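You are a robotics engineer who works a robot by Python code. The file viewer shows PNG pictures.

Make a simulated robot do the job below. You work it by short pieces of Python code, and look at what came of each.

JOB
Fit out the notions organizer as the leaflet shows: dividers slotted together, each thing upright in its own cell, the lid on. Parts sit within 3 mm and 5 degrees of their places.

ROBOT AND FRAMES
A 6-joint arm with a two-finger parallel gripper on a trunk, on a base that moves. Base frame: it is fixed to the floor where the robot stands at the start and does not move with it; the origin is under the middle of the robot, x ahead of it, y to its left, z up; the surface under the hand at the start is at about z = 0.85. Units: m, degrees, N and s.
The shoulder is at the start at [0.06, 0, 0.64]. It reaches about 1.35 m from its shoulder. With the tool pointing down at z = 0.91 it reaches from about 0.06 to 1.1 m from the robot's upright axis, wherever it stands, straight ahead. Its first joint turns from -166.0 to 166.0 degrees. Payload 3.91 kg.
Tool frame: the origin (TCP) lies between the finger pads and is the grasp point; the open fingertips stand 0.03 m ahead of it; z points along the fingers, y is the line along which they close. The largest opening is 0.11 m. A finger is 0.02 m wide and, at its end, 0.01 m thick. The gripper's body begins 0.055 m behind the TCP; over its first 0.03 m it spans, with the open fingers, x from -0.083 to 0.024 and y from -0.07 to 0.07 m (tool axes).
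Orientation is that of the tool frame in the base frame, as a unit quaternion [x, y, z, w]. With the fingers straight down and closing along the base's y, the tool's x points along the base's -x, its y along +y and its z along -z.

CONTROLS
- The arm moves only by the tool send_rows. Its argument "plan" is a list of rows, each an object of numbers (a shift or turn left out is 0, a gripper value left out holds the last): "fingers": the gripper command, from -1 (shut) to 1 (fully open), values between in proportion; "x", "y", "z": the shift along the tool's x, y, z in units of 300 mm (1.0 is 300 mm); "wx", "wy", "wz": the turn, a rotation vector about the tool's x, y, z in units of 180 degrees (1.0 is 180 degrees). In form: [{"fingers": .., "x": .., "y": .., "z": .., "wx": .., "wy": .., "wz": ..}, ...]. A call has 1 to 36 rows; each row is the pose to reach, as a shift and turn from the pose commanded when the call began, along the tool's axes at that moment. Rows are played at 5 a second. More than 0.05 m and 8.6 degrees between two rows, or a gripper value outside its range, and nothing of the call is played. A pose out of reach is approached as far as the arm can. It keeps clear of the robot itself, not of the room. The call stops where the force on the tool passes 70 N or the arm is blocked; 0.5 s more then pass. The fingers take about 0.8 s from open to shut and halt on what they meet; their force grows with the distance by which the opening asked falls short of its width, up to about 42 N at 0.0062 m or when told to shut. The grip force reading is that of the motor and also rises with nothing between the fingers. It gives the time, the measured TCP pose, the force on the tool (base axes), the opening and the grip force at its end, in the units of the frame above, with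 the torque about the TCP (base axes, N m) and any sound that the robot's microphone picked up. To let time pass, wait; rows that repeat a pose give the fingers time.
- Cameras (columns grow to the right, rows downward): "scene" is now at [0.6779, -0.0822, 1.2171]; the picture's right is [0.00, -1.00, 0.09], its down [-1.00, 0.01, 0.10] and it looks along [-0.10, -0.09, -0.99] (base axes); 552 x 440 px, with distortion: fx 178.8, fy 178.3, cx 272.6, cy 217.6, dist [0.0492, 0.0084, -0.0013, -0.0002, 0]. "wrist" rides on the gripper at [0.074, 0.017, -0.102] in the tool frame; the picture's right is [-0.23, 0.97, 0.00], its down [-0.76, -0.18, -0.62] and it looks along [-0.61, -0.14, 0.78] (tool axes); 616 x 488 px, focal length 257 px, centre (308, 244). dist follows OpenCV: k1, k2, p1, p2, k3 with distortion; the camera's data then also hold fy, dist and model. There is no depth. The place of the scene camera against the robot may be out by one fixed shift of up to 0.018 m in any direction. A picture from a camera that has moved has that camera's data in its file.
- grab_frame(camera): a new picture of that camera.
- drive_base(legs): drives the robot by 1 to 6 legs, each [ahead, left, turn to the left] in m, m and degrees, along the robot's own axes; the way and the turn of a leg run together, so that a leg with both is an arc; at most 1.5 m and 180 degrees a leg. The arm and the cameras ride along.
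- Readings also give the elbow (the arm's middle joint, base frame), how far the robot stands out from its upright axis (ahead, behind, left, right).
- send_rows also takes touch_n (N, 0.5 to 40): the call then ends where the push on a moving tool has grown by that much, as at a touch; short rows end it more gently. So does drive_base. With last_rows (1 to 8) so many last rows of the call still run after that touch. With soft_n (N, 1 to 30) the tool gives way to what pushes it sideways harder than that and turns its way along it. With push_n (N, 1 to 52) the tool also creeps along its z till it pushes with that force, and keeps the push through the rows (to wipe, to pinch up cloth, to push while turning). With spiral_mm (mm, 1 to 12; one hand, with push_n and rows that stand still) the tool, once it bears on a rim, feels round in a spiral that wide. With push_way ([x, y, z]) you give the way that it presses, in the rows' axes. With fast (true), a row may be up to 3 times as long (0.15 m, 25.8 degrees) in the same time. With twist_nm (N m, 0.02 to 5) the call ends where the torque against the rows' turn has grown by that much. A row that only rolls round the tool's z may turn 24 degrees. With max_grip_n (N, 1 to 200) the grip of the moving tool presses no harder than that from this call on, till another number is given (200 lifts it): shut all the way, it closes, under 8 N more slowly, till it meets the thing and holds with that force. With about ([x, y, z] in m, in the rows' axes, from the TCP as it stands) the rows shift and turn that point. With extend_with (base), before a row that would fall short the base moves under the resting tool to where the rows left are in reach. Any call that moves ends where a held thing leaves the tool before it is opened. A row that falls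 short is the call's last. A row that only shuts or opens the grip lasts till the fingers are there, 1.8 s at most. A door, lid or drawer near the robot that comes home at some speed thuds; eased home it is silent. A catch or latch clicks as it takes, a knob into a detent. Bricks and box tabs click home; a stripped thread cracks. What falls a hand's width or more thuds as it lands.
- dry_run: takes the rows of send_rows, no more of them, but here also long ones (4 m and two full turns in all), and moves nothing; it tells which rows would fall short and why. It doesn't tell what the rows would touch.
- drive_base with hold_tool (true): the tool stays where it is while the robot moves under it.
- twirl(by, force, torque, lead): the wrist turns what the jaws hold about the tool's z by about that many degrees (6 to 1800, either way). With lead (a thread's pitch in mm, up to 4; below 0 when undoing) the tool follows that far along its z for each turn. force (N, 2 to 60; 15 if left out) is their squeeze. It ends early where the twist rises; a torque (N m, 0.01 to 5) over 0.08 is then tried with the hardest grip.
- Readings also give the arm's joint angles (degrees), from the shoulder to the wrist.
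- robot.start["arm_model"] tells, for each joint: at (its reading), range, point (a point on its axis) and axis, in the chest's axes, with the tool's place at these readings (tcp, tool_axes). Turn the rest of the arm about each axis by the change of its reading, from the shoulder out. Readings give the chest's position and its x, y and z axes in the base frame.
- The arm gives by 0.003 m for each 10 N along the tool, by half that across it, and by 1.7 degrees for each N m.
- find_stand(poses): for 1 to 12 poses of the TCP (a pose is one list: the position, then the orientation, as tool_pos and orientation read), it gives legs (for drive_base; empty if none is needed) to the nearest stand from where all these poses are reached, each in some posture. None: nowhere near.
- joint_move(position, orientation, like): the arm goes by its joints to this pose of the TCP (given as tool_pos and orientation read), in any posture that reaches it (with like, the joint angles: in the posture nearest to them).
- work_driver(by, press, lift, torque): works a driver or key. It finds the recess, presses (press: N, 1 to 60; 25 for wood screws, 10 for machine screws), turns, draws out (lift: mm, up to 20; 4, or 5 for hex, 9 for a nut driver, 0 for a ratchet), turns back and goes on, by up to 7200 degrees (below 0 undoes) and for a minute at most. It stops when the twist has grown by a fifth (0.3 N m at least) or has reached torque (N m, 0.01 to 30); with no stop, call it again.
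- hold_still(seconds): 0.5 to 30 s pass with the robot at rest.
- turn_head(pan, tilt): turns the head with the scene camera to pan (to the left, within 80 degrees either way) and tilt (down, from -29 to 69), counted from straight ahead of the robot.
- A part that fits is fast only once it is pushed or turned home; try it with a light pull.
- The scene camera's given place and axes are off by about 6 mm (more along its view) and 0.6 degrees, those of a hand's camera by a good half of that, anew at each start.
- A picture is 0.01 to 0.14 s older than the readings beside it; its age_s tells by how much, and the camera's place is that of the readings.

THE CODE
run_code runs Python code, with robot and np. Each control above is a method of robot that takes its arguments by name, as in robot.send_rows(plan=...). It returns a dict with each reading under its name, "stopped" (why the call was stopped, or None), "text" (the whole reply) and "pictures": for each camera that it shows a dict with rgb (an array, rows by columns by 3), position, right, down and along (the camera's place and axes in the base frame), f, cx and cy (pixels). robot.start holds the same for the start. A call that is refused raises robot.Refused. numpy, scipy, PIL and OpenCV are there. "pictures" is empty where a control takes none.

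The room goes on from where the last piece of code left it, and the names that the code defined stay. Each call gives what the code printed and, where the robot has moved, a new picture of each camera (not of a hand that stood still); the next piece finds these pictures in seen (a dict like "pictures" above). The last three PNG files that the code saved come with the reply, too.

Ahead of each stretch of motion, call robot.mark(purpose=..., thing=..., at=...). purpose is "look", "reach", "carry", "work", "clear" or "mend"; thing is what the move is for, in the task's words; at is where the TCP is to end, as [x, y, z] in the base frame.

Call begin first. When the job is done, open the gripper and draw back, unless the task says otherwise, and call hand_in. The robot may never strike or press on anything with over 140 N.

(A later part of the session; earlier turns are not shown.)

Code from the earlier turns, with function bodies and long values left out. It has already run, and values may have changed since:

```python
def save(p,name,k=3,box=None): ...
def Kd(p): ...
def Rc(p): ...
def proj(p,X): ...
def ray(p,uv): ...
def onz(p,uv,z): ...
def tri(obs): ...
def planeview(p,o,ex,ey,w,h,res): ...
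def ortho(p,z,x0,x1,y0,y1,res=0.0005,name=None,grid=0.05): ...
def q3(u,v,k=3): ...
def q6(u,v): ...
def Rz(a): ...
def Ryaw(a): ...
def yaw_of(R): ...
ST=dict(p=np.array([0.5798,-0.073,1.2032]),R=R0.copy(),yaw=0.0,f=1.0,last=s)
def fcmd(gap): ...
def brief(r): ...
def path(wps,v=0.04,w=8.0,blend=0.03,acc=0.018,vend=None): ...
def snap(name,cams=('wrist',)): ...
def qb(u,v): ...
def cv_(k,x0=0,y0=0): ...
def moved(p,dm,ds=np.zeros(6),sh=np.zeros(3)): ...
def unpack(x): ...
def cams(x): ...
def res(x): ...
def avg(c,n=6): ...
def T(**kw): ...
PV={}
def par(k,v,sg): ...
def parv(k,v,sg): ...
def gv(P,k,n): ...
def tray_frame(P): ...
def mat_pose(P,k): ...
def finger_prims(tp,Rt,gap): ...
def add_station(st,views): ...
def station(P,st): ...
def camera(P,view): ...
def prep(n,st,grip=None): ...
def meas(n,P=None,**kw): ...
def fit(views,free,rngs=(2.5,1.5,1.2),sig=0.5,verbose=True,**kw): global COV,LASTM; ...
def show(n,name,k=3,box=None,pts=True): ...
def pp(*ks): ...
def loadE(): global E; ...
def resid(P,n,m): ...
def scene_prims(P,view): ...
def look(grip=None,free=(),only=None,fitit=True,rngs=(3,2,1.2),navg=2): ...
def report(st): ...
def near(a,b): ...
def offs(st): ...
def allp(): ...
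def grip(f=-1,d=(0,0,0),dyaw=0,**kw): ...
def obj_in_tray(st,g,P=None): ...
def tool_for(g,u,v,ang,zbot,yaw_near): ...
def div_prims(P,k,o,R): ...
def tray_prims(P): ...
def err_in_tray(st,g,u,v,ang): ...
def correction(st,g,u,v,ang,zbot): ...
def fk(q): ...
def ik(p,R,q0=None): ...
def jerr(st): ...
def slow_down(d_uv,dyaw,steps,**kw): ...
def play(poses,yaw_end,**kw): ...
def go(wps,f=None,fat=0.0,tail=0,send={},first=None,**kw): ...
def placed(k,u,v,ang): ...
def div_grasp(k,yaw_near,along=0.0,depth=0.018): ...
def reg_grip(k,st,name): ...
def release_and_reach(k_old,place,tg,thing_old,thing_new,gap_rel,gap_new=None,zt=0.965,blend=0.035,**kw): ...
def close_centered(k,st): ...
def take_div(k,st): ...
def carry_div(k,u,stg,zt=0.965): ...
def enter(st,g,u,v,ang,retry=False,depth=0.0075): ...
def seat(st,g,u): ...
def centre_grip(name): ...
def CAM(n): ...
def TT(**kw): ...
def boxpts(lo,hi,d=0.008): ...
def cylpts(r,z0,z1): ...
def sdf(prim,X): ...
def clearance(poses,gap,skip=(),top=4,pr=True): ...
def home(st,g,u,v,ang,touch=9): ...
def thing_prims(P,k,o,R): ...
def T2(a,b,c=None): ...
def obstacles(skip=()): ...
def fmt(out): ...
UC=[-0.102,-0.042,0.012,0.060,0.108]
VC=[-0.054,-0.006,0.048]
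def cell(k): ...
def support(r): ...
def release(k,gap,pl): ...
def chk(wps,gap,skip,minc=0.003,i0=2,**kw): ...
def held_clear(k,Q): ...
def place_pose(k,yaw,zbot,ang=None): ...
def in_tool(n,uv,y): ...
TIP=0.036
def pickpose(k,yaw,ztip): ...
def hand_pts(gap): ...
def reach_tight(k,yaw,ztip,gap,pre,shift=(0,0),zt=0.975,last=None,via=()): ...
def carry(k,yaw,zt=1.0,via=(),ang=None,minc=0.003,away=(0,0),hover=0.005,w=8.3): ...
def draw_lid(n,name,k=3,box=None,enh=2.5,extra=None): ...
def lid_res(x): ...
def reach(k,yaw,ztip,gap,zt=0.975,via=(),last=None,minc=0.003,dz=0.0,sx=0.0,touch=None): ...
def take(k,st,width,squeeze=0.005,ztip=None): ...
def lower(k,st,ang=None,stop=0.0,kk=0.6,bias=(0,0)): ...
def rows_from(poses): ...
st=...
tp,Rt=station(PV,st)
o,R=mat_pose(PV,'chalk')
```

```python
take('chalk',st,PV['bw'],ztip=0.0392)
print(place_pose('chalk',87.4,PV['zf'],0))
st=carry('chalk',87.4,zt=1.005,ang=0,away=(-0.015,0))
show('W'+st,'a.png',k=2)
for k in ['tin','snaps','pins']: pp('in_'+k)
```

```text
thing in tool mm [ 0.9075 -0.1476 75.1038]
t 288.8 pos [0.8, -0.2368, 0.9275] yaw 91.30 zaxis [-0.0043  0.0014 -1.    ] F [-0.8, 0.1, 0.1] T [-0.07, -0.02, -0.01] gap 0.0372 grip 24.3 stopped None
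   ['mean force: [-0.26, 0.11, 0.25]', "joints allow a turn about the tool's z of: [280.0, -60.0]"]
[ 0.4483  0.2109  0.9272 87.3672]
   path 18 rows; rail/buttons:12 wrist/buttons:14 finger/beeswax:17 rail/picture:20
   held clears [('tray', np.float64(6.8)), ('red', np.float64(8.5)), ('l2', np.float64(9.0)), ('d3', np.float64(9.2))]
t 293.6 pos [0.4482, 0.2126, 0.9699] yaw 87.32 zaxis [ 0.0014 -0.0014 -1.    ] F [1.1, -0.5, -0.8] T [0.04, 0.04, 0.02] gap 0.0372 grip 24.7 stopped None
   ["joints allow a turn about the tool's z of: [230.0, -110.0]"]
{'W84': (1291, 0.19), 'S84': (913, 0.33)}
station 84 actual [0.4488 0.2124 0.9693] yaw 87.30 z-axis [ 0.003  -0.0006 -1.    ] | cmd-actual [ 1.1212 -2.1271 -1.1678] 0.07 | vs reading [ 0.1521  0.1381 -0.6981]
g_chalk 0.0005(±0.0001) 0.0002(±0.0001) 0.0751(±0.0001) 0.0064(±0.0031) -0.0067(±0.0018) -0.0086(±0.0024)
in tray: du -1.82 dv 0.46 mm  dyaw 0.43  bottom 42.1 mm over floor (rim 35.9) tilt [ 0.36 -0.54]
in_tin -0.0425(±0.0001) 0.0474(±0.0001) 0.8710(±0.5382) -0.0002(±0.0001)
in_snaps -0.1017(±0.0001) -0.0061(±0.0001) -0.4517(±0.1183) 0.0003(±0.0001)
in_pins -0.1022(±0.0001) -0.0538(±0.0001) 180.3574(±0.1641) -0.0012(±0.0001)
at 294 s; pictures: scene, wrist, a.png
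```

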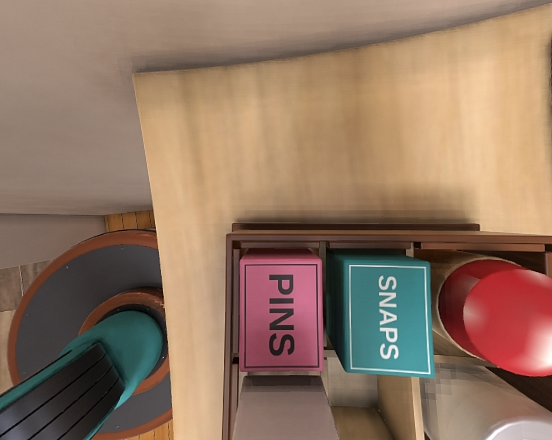

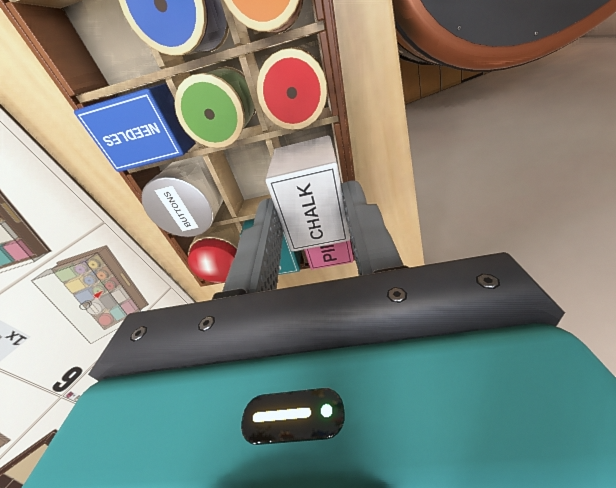

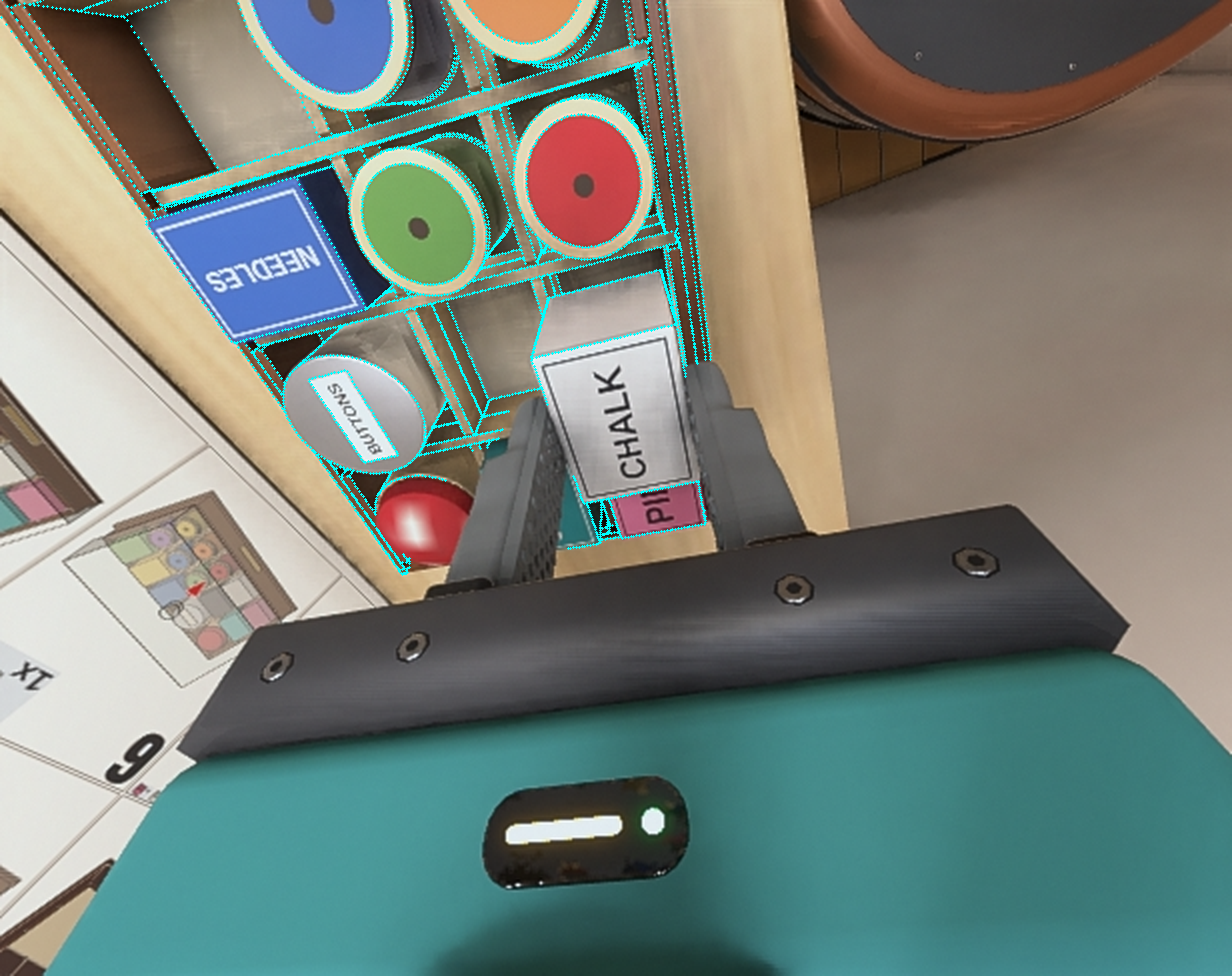

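```python
st,o=lower('chalk',st,ang=0)
```

```text
t 296.6 pos [0.4462, 0.2111, 0.9273] yaw 86.84 zaxis [ 0.0014 -0.0015 -1.    ] F [0.2, 0.2, -0.2] T [0.05, 0.0, 0.01] gap 0.0372 grip 24.5 stopped stopped in row 12: the force on the tool changed by as much as was asked; the commanded pose now lies on the row's line, as far along as the tool got
   ["joints allow a turn about the tool's z of: [230.0, -110.0]", "stopped in row 12: the force on the tool changed by as much as was asked; the commanded pose now lies on the row's line, as far along as the tool got"]
{'W85': (1356, 0.26), 'S85': (646, 0.48)}
station 85 actual [0.4474 0.211  0.9277] yaw 86.83 z-axis [ 0.0021 -0.0002 -1.    ] | cmd-actual [ 2.2922 -1.6275 -0.3501] 0.11 | vs reading [ 0.4081  0.0705 -0.3024]
in tray: du -0.41 dv -0.77 mm  dyaw -0.12  bottom 0.1 mm over floor (rim 35.9) tilt [ 0.17 -0.2 ]
at 297 s; pictures: scene, wrist
```

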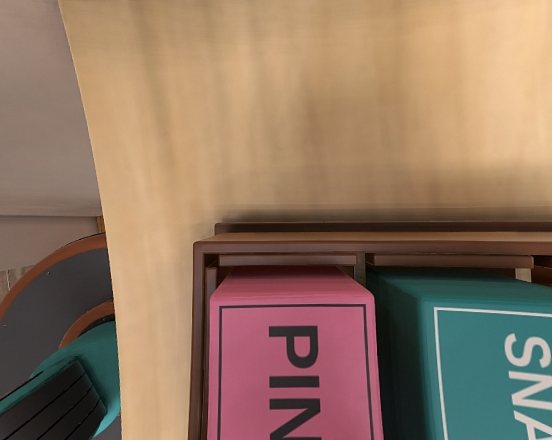

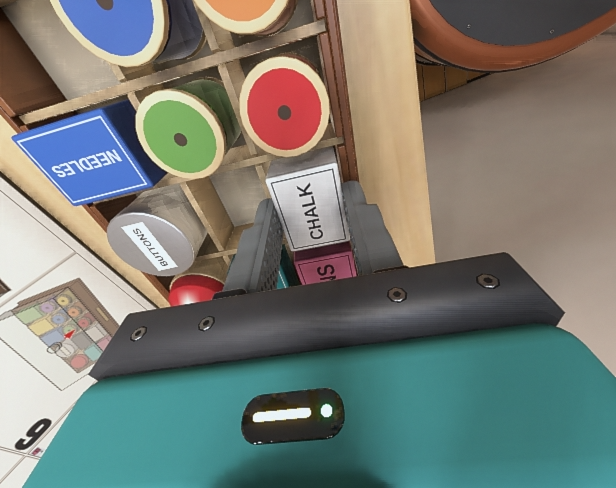

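```python
release('chalk',0.048,(o[0],o[1],0))
st=reach('hooks',-42.9,0.0423,0.048,zt=0.997,last='chalk',minc=0.003)
show('W'+st,'a.png',k=2)
```

```text
t 297.1 pos [0.4461, 0.2114, 0.9272] yaw 86.84 zaxis [ 0.  0. -1.] F [-0.6, 0.3, -0.5] T [0.0, 0.0, -0.02] gap 0.0481 grip 0.0 stopped None
   ['mean force: [-0.05, 0.15, 0.21]', "joints allow a turn about the tool's z of: [230.0, -110.0]"]
   path 24 rows; finger/lid:6 finger/knob:21 finger/purple:55 finger/red:56
t 303.1 pos [0.702, -0.5281, 0.9291] yaw -43.07 zaxis [-0.0026 -0.0011 -1.    ] F [0.3, 0.6, -0.9] T [0.0, -0.01, 0.02] gap 0.0481 grip 0.1 stopped None
   ["joints allow a turn about the tool's z of: [160.0, -170.0]"]
   stands out of TCP (np.float64(-43.1), 0.1136, 0.0481)
{'W86': (280, 0.17), 'S86': (82, 0.05)}
station 86 actual [ 0.7037 -0.5288  0.9288] yaw -43.06 z-axis [-0.0027 -0.001  -1.    ] | cmd-actual [ 1.4738 -2.5817  1.2017] 0.16 | vs reading [ 0.8795  0.1139 -0.3404]
   thing in tool mm [-1.8351 -1.6378 76.3005]
at 303 s; pictures: scene, wrist, a.png
```

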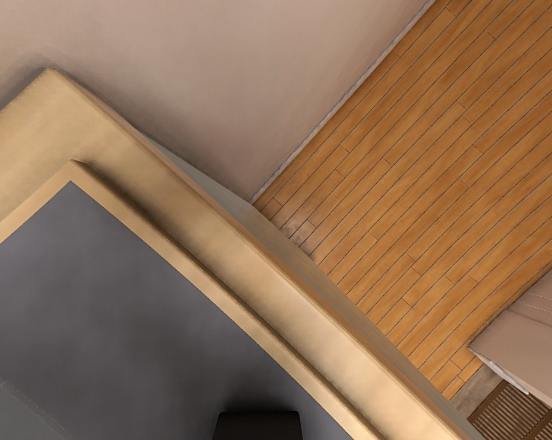

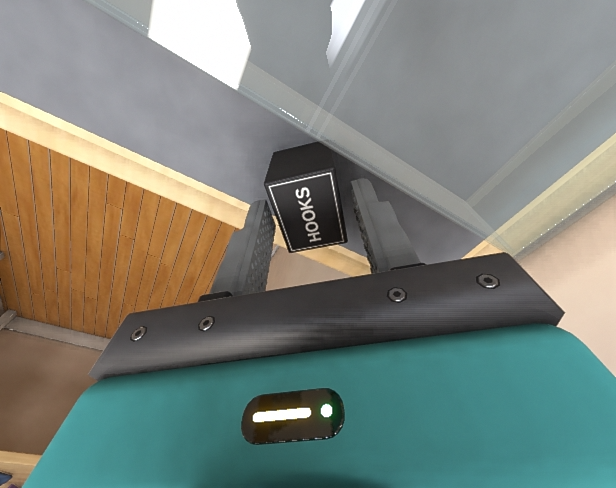

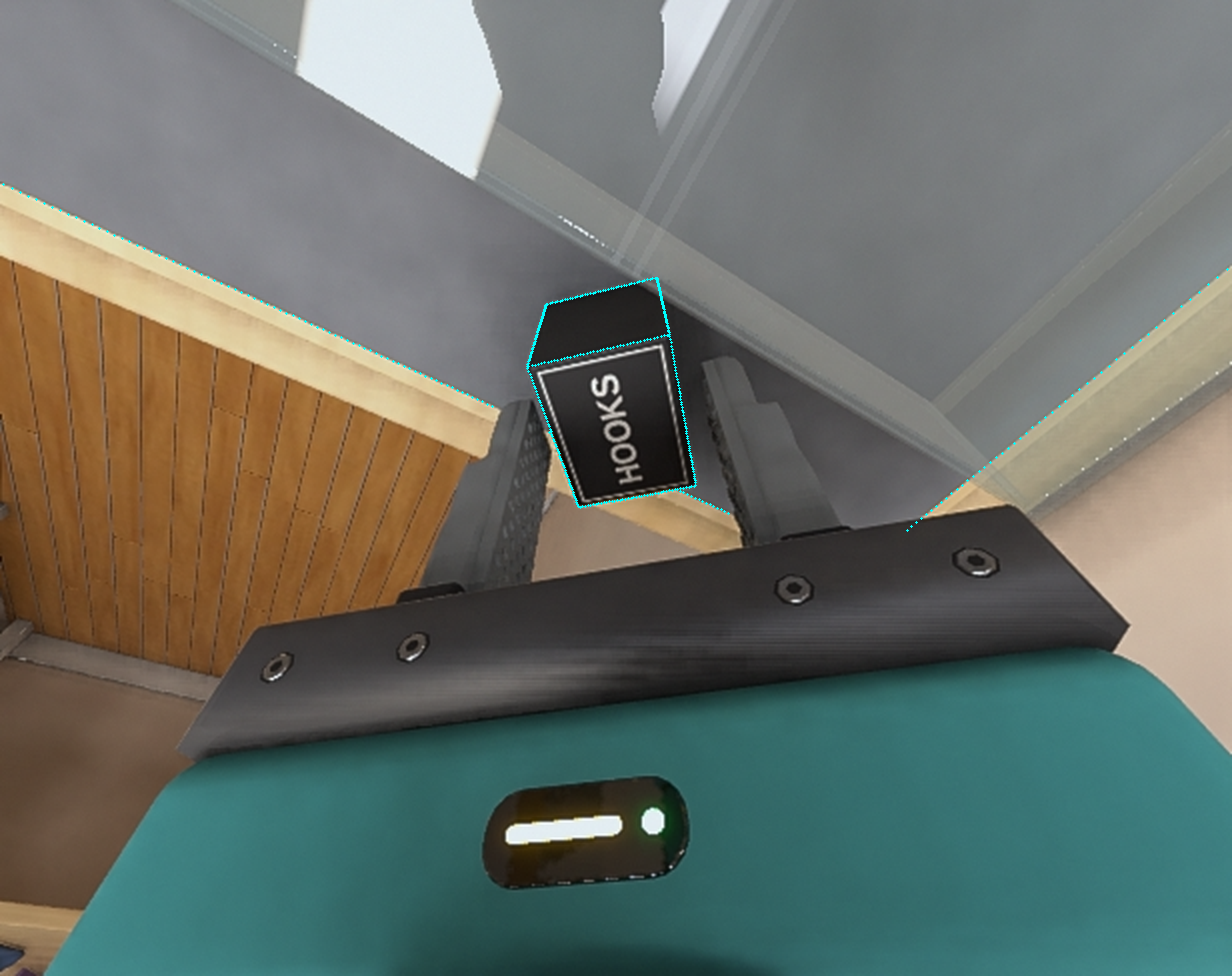

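```python
take('hooks',st,PV['bw'],ztip=0.0423)
print(place_pose('hooks',87.4,PV['zf'],180))
st=carry('hooks',87.4,zt=1.037,ang=180,away=(0,-0.004))
show('W'+st,'a.png',k=2)
for k in ['tin','chalk','green']: pp('in_'+k)
```

```text
thing in tool mm [-1.8351 -1.6378 76.3005]
t 304.6 pos [0.7012, -0.5304, 0.931] yaw -42.92 zaxis [-0.0015 -0.0037 -1.    ] F [-0.4, -0.1, -0.1] T [-0.02, 0.01, 0.02] gap 0.0374 grip 24.8 stopped None
   ['mean force: [-0.05, -0.16, -0.01]', "joints allow a turn about the tool's z of: [170.0, -170.0]"]
[ 0.4961  0.206   0.9304 87.3672]
   path 24 rows; finger/lid:15 finger/tin:32 finger/chalk:34 finger/green:39
   held clears [('tin', np.float64(7.6)), ('green', np.float64(9.0)), ('l1', np.float64(9.1)), ('d3', np.float64(9.2))]
t 310.6 pos [0.4942, 0.2049, 0.9729] yaw 87.08 zaxis [-0.0014 -0.0014 -1.    ] F [0.2, 0.1, -1.3] T [-0.01, 0.02, 0.01] gap 0.0374 grip 25.1 stopped None
   ["joints allow a turn about the tool's z of: [230.0, -110.0]"]
{'W87': (1151, 0.2), 'S87': (845, 0.42)}
station 87 actual [0.4948 0.2058 0.9718] yaw 87.23 z-axis [-0.0002 -0.0003 -1.    ] | cmd-actual [ 2.8496 -0.5179 -0.5418] 0.14 | vs reading [ 0.2147  0.3024 -0.4448]
g_hooks -0.0012(±0.0001) 0.0000(±0.0001) 0.0782(±0.0001) -0.0060(±0.0036) 0.0337(±0.0022) 0.0045(±0.0027)
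in tray: du 0.95 dv -1.28 mm  dyaw -0.39  bottom 41.5 mm over floor (rim 35.9) tilt [-1.95  0.36]
in_tin -0.0426(±0.0001) 0.0470(±0.0001) 0.8473(±0.4122) -0.0002(±0.0001)
in_chalk -0.0422(±0.0001) -0.0548(±0.0001) 0.1879(±0.1590) -0.0006(±0.0001)
in_green 0.0120(±0.0001) -0.0063(±0.0001) 0.0000(±1.0000) -0.0002(±0.0003)
at 311 s; pictures: scene, wrist, a.png
```

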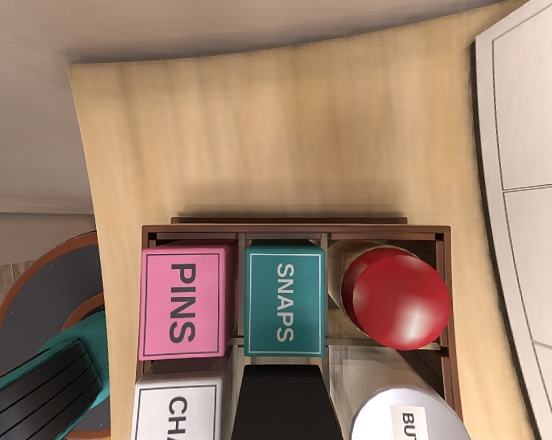

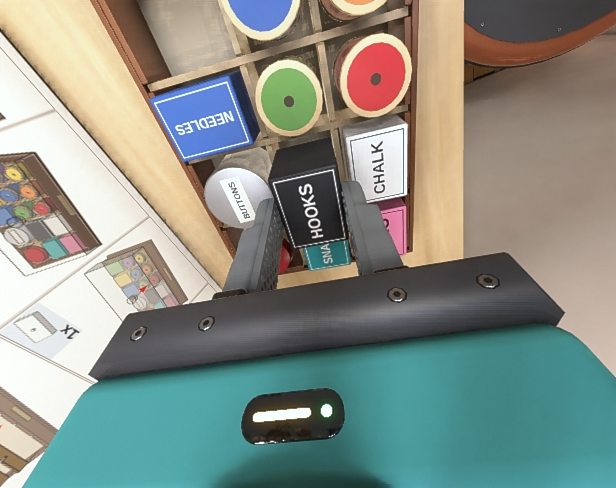

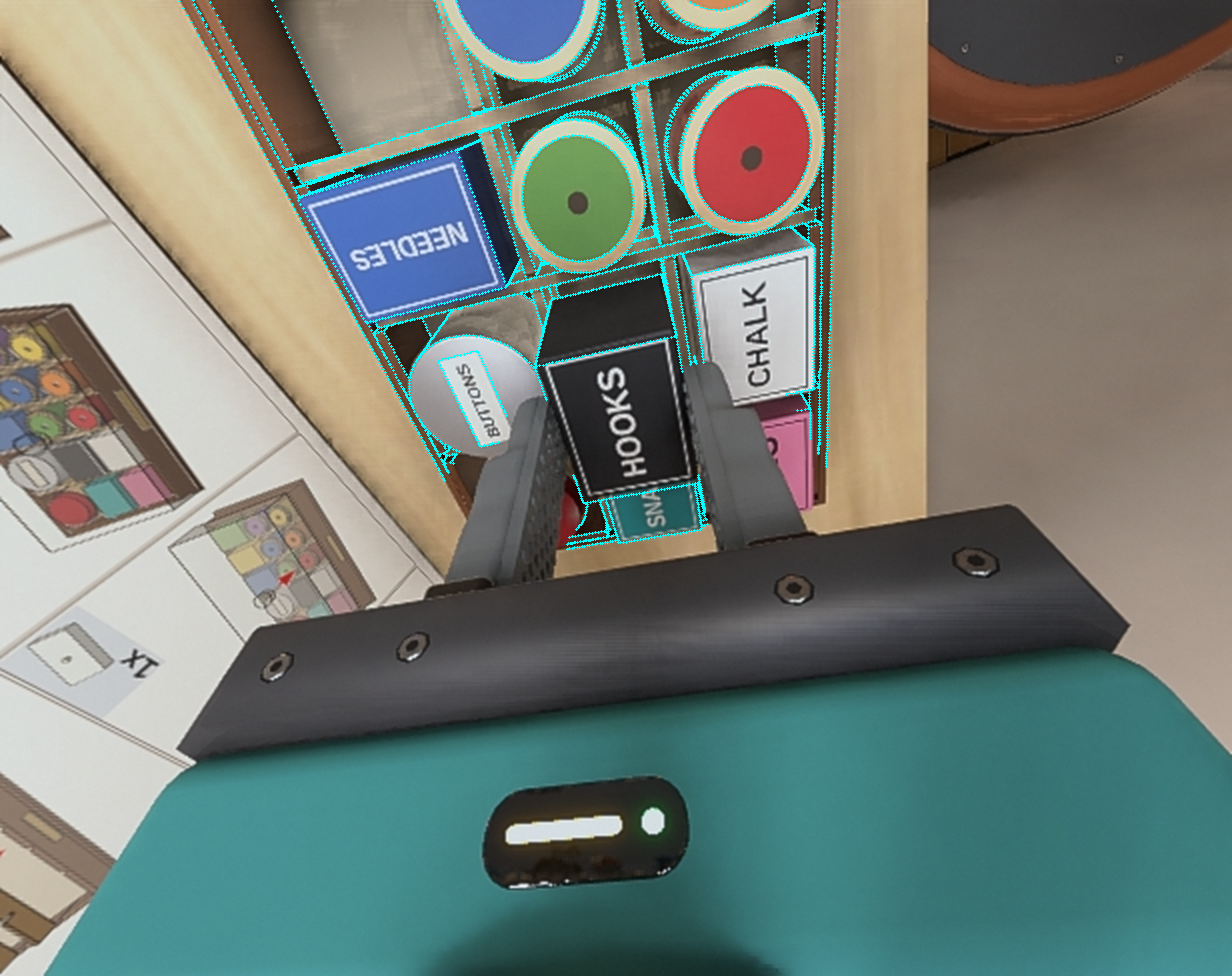

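```python
st,o=lower('hooks',st,ang=180,stop=0.0104)
tp,Rt=station(PV,st);print('fingertips over floor',(tp[2]-TIP-PV['zf'])*1e3)
show('W'+st,'a.png',k=4,box=(180,60,440,300))
```

```text
t 312.6 pos [0.4954, 0.2063, 0.9413] yaw 87.73 zaxis [-0.0029 -0.0028 -1.    ] F [-0.2, 0.7, 0.8] T [0.01, 0.0, 0.02] gap 0.0374 grip 24.7 stopped None
   ["joints allow a turn about the tool's z of: [230.0, -110.0]"]
{'W88': (1330, 0.27), 'S88': (1103, 0.64)}
station 88 actual [0.496  0.206  0.9407] yaw 87.70 z-axis [-0.0015 -0.0038 -1.    ] | cmd-actual [ 2.1312 -0.3722 -0.5516] 0.06 | vs reading [-0.0748 -0.0911 -0.313 ]
in tray: du -0.60 dv -0.10 mm  dyaw 0.17  bottom 10.7 mm over floor (rim 35.9) tilt [-0.61 -0.35]
fingertips over floor 52.582936096523426
at 313 s; pictures: scene, wrist, a.png
```

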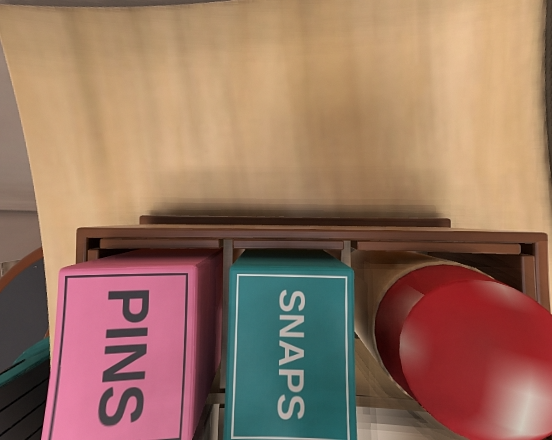

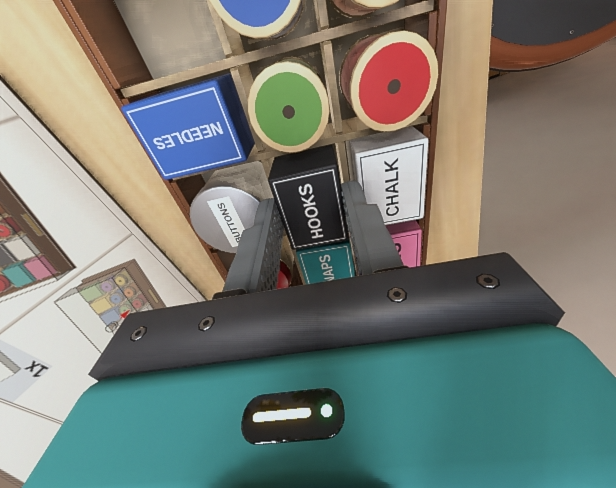

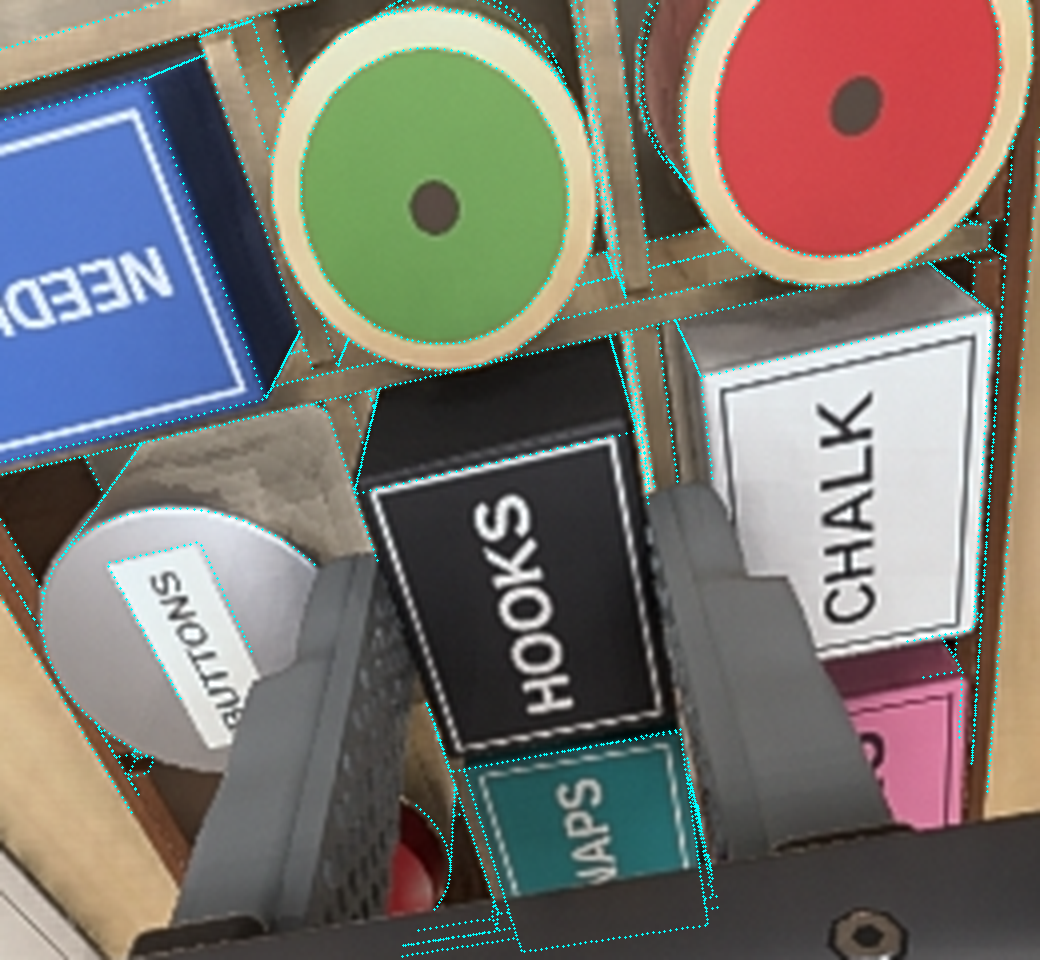

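```python
release('hooks',0.044,(o[0],o[1],180))
st=look(free=['in_hooks','in_tin','in_chalk'])
for k in ['hooks','tin','chalk']: print(k,(gv(PV,'in_'+k,4)-[*cell(k),0,0])*[1e3,1e3,1,1e3])
show('W'+st,'a.png',k=4,box=(180,60,440,300))
```

```text
t 313.2 pos [0.4964, 0.2079, 0.9404] yaw 87.73 zaxis [-0.0043 -0.0042 -1.    ] F [0.5, 0.1, 0.7] T [0.02, -0.03, -0.05] gap 0.0444 grip 0.2 stopped None
   ['mean force: [-0.26, 0.03, -0.25]', "joints allow a turn about the tool's z of: [230.0, -110.0]"]
{'W89': (1319, 0.27), 'S89': (1118, 0.68)}
station 89 actual [0.496  0.2066 0.9403] yaw 87.70 z-axis [-0.0025 -0.0047 -1.    ] | cmd-actual [ 2.1885 -0.8943 -0.1029] 0.06 | vs reading [-0.2843 -0.4175 -0.4944]
hooks [ -0.224   -1.434  180.7407  -1.5159]
tin [-0.724  -0.4192  0.4606 -0.8958]
chalk [ 0.1934 -0.5348 -0.1904  0.1319]
at 313 s; pictures: scene, wrist, a.png
```

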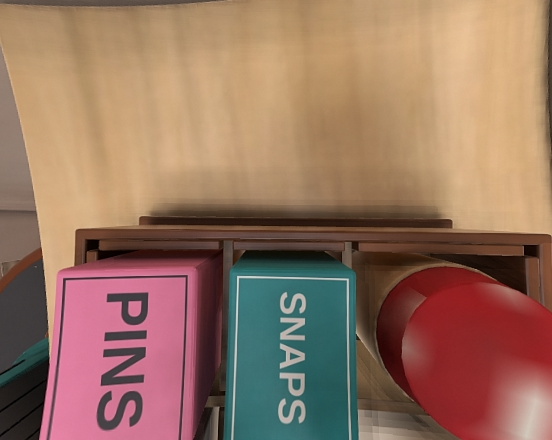

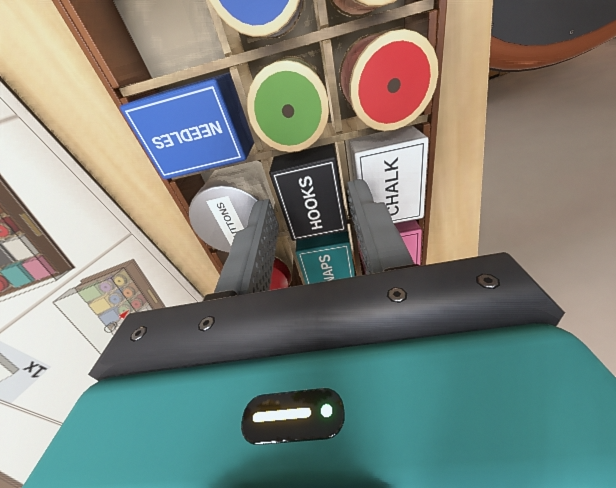

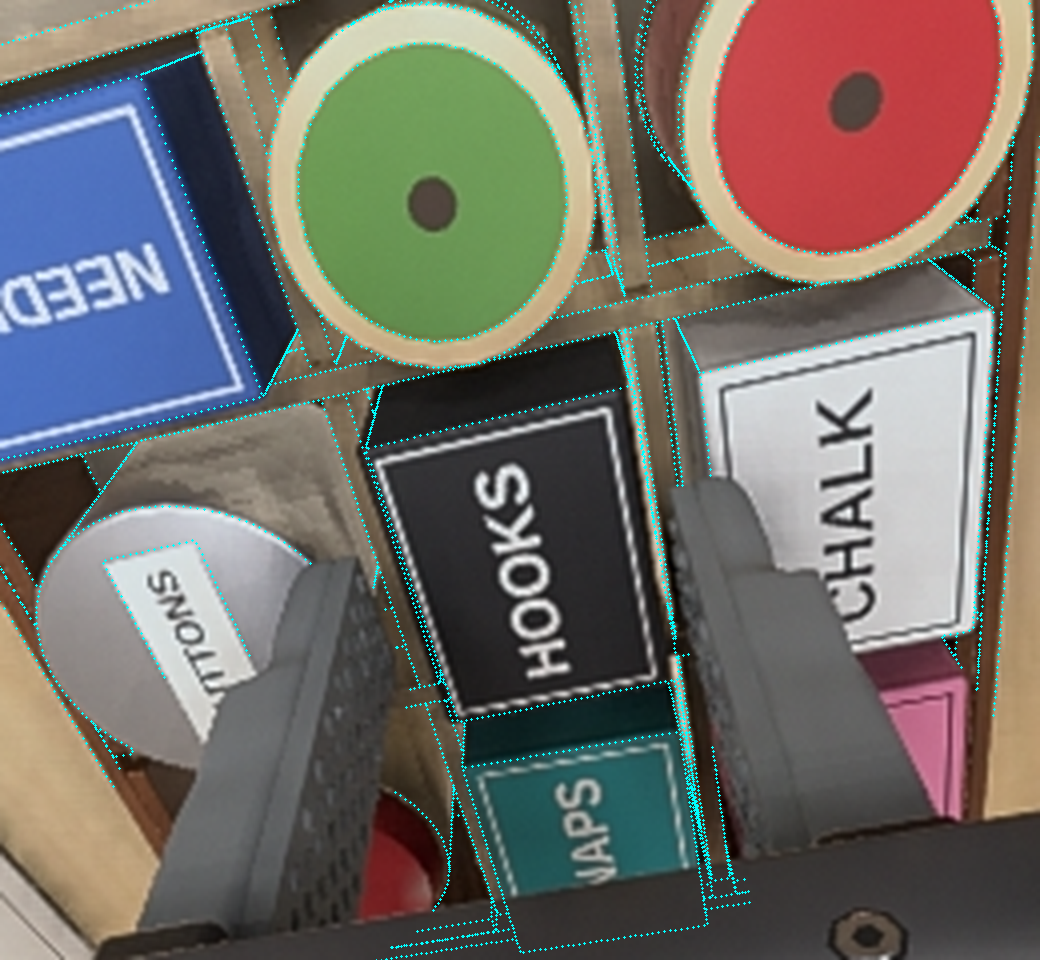

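```python
PV['in_hooks.3']=0
tg=pickpose('beeswax',149,0.0425);p=ST['p']
Q=path([(p[0],p[1],0.98,ST['yaw']),(tg[0],tg[1],0.98,tg[3]),tg])
d=robot.dry_run(plan=rows_from([(q[:3],Ryaw(q[3]),None) for q in Q]));print(d['text'][:300])
assert 'every row' in d['text']
st=reach('beeswax',149,0.0425,0.049,zt=0.975,last='hooks')
show('W'+st,'a.png',k=2)
```

```text
every row is in reach
   path 16 rows; finger/blue:34 finger/green:37 finger/elastic:38 finger/needles:38
t 317.5 pos [0.7205, -0.2217, 0.9323] yaw 148.68 zaxis [-0.0025 -0.0014 -1.    ] F [-0.2, 0.0, 1.0] T [0.0, -0.03, 0.01] gap 0.0496 grip 0.0 stopped None
   ["joints allow a turn about the tool's z of: [340.0, 0.0]"]
   stands out of TCP (np.float64(148.7), 0.0766, 0.0496)
{'W90': (294, 0.15), 'S90': (46, 0.44)}
station 90 actual [ 0.7212 -0.2217  0.9323] yaw 148.69 z-axis [ 0.0002 -0.0012 -1.    ] | cmd-actual [ 3.2863 -1.378  -2.1728] 0.31 | vs reading [ 0.6201 -0.144  -0.0232]
   thing in tool mm [ 1.8354  0.1128 79.8743]
at 317 s; pictures: scene, wrist, a.png
```

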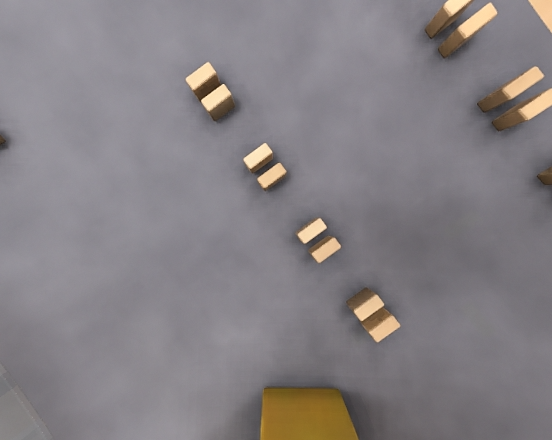

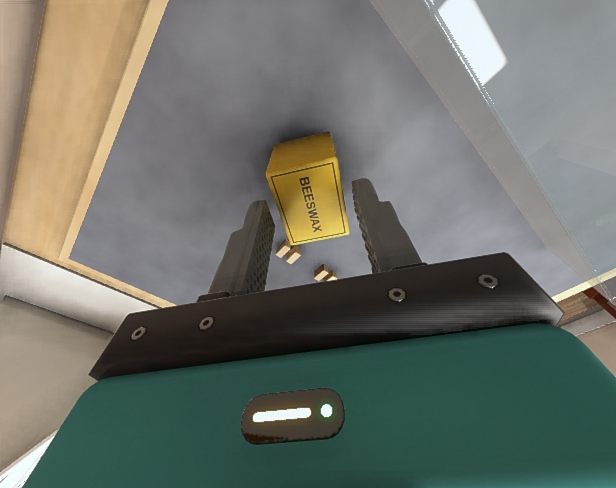

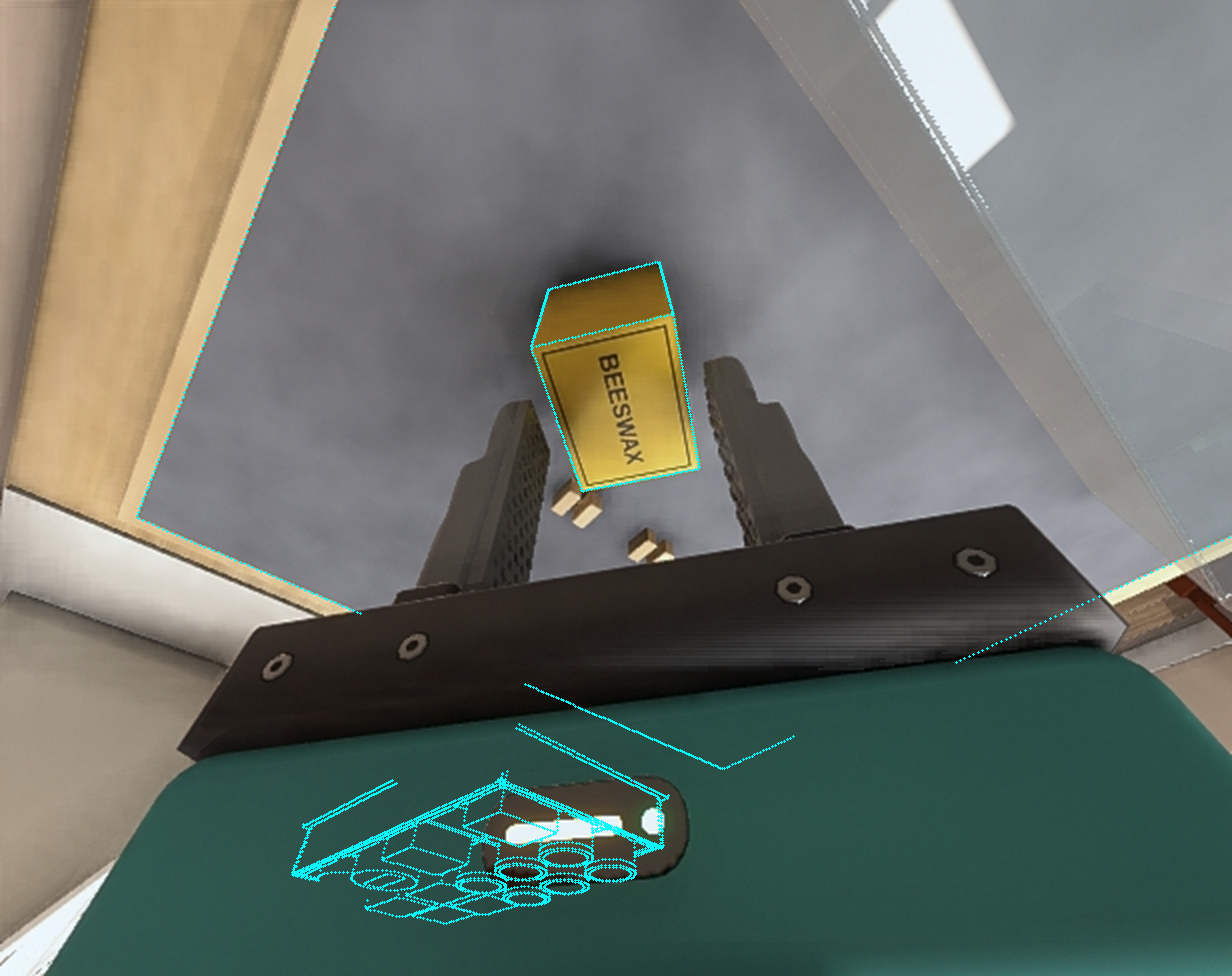

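```python
take('beeswax',st,PV['bw'],ztip=0.0425)
print(place_pose('beeswax',-2.6,PV['zf'],90))
st=carry('beeswax',-2.6,zt=1.005,ang=90)
show('W'+st,'a.png',k=2)
for k in ['needles','elastic','blue','purple','hooks']: print(k,(gv(PV,'in_'+k,4)-[*cell(k),0,0])*[1e3,1e3,1,1e3])
```

```text
thing in tool mm [ 1.8354  0.1128 79.8743]
t 318.8 pos [0.7207, -0.2223, 0.93] yaw 149.26 zaxis [-0.0039  0.0011 -1.    ] F [-0.2, 1.1, 1.3] T [-0.02, -0.01, 0.01] gap 0.0373 grip 23.7 stopped None
   ['mean force: [0.11, 0.22, 0.06]', "joints allow a turn about the tool's z of: [340.0, 0.0]"]
[ 0.5473  0.1034  0.9306 -2.6328]
   path 24 rows; finger/elastic:34 finger/needles:35 finger/purple:43 finger/blue:43
   held clears [('tray', np.float64(5.2)), ('d1', np.float64(9.1)), ('d2', np.float64(9.6)), ('needles', np.float64(10.0))]
t 324.9 pos [0.5472, 0.103, 0.9722] yaw -2.41 zaxis [-0.004  -0.0019 -1.    ] F [-0.2, -0.2, -1.5] T [0.01, -0.03, -0.02] gap 0.0373 grip 24.4 stopped None
   ["joints allow a turn about the tool's z of: [150.0, -180.0]"]
{'W91': (1440, 0.23), 'S91': (605, 0.49)}
station 91 actual [0.5472 0.1033 0.9722] yaw -2.46 z-axis [-0.003  -0.0013 -1.    ] | cmd-actual [ 1.7182 -0.6706 -0.7292] -0.17 | vs reading [-0.301   0.7939 -0.1021]
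g_beeswax 0.0029(±0.0001) 0.0001(±0.0001) 0.0774(±0.0002) 0.0017(±0.0037) -0.0029(±0.0022) 0.0051(±0.0030)
in tray: du 0.10 dv -1.37 mm  dyaw -0.12  bottom 42.7 mm over floor (rim 35.9) tilt [-0.18  0.  ]
needles [ 0.105   0.3501 90.8534 -0.1403]
elastic [  1.308    0.141  -90.5481   0.3171]
blue [ 0.2148  0.4493  0.0001 -0.2617]
purple [-0.7478  1.9731  0.     -0.1223]
hooks [ -1.756   -2.2931 180.4722  -0.0357]
at 325 s; pictures: scene, wrist, a.png
```

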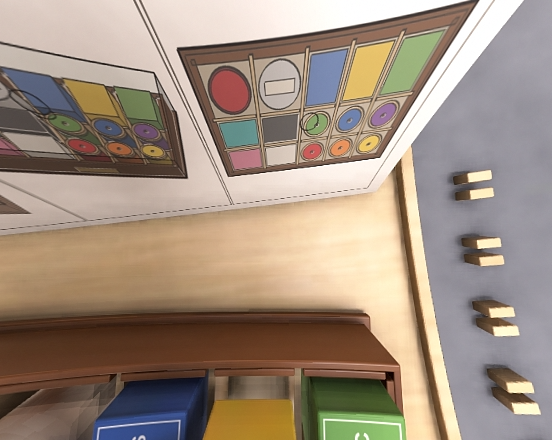

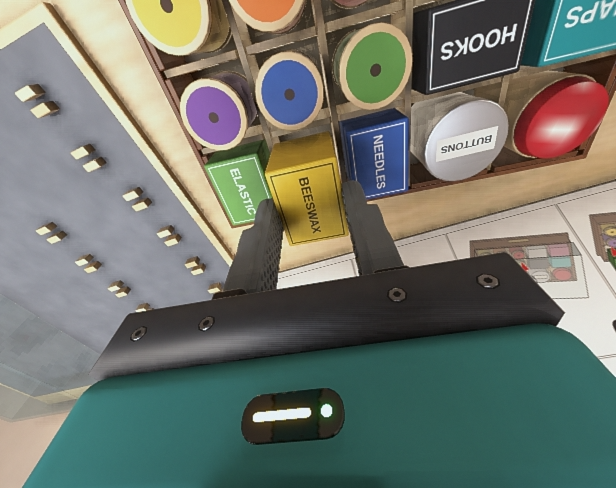

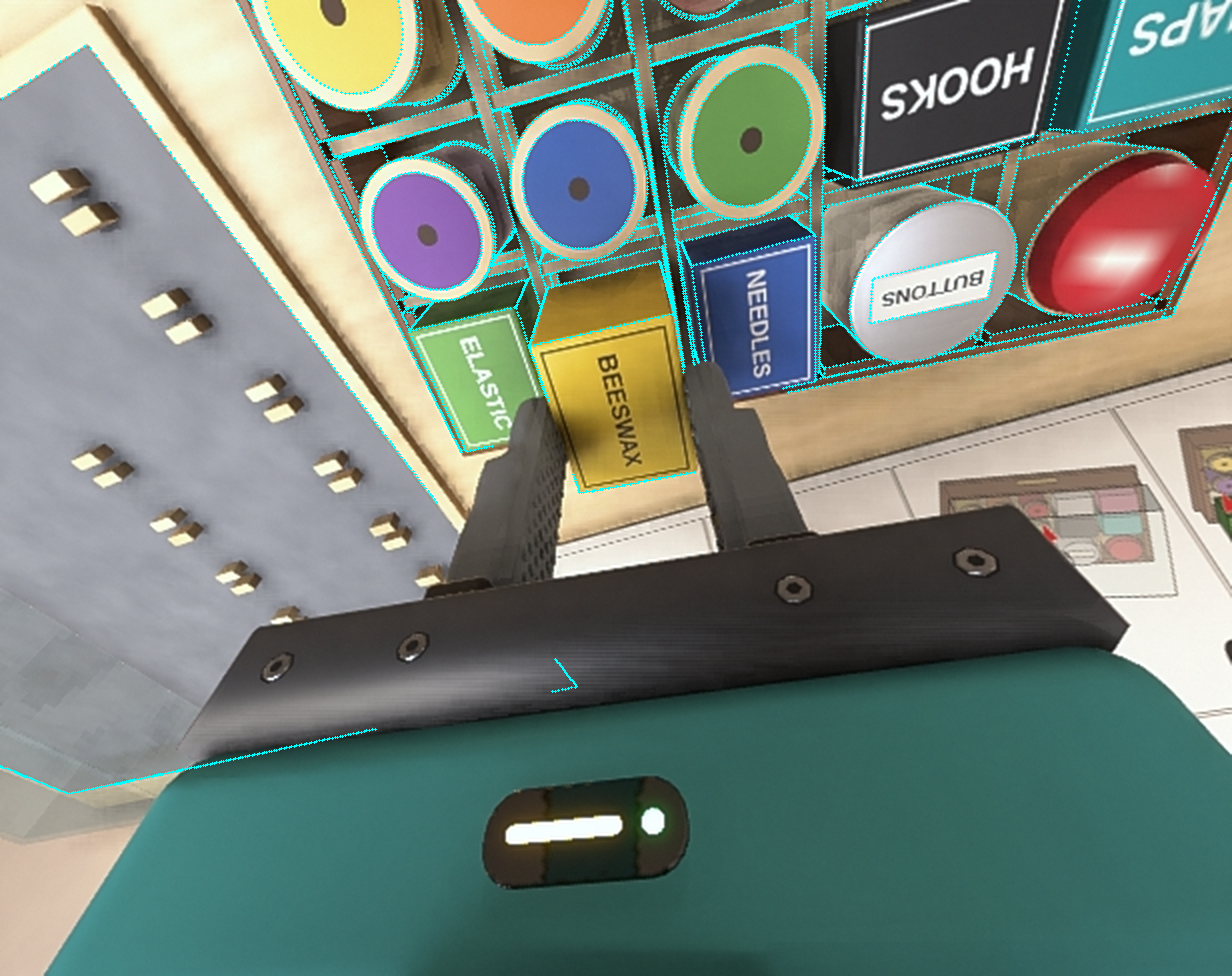

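```python
tp,Rt=station(PV,st);o,R=obj_in_tray(st,'g_beeswax');stop=o[2]-PV['zf']-((tp[2]-TIP-PV['zf'])-0.0510);print(stop)
st,o=lower('beeswax',st,ang=90,stop=stop)
tp,Rt=station(PV,st);print('fingertips over floor',(tp[2]-TIP-PV['zf'])*1e3)
show('W'+st,'a.png',k=4,box=(180,60,440,300))
```

```text
0.009603461915120244
t 327.3 pos [0.5479, 0.1022, 0.9385] yaw -2.41 zaxis [-0.006  -0.0019 -1.    ] F [0.3, 0.2, -0.3] T [-0.01, 0.02, -0.02] gap 0.0373 grip 24.2 stopped None
   ["joints allow a turn about the tool's z of: [150.0, -180.0]"]
{'W92': (1440, 0.25), 'S92': (239, 0.5)}
station 92 actual [0.5486 0.1026 0.9391] yaw -2.48 z-axis [-0.0046 -0.0018 -1.    ] | cmd-actual [ 1.5964  0.0477 -0.7407] -0.04 | vs reading [0.2712 0.4314 0.1389]
in tray: du 0.78 dv 0.53 mm  dyaw 0.08  bottom 9.2 mm over floor (rim 35.9) tilt [-0.02 -0.37]
fingertips over floor 51.01149636293367
at 327 s; pictures: scene, wrist, a.png
```

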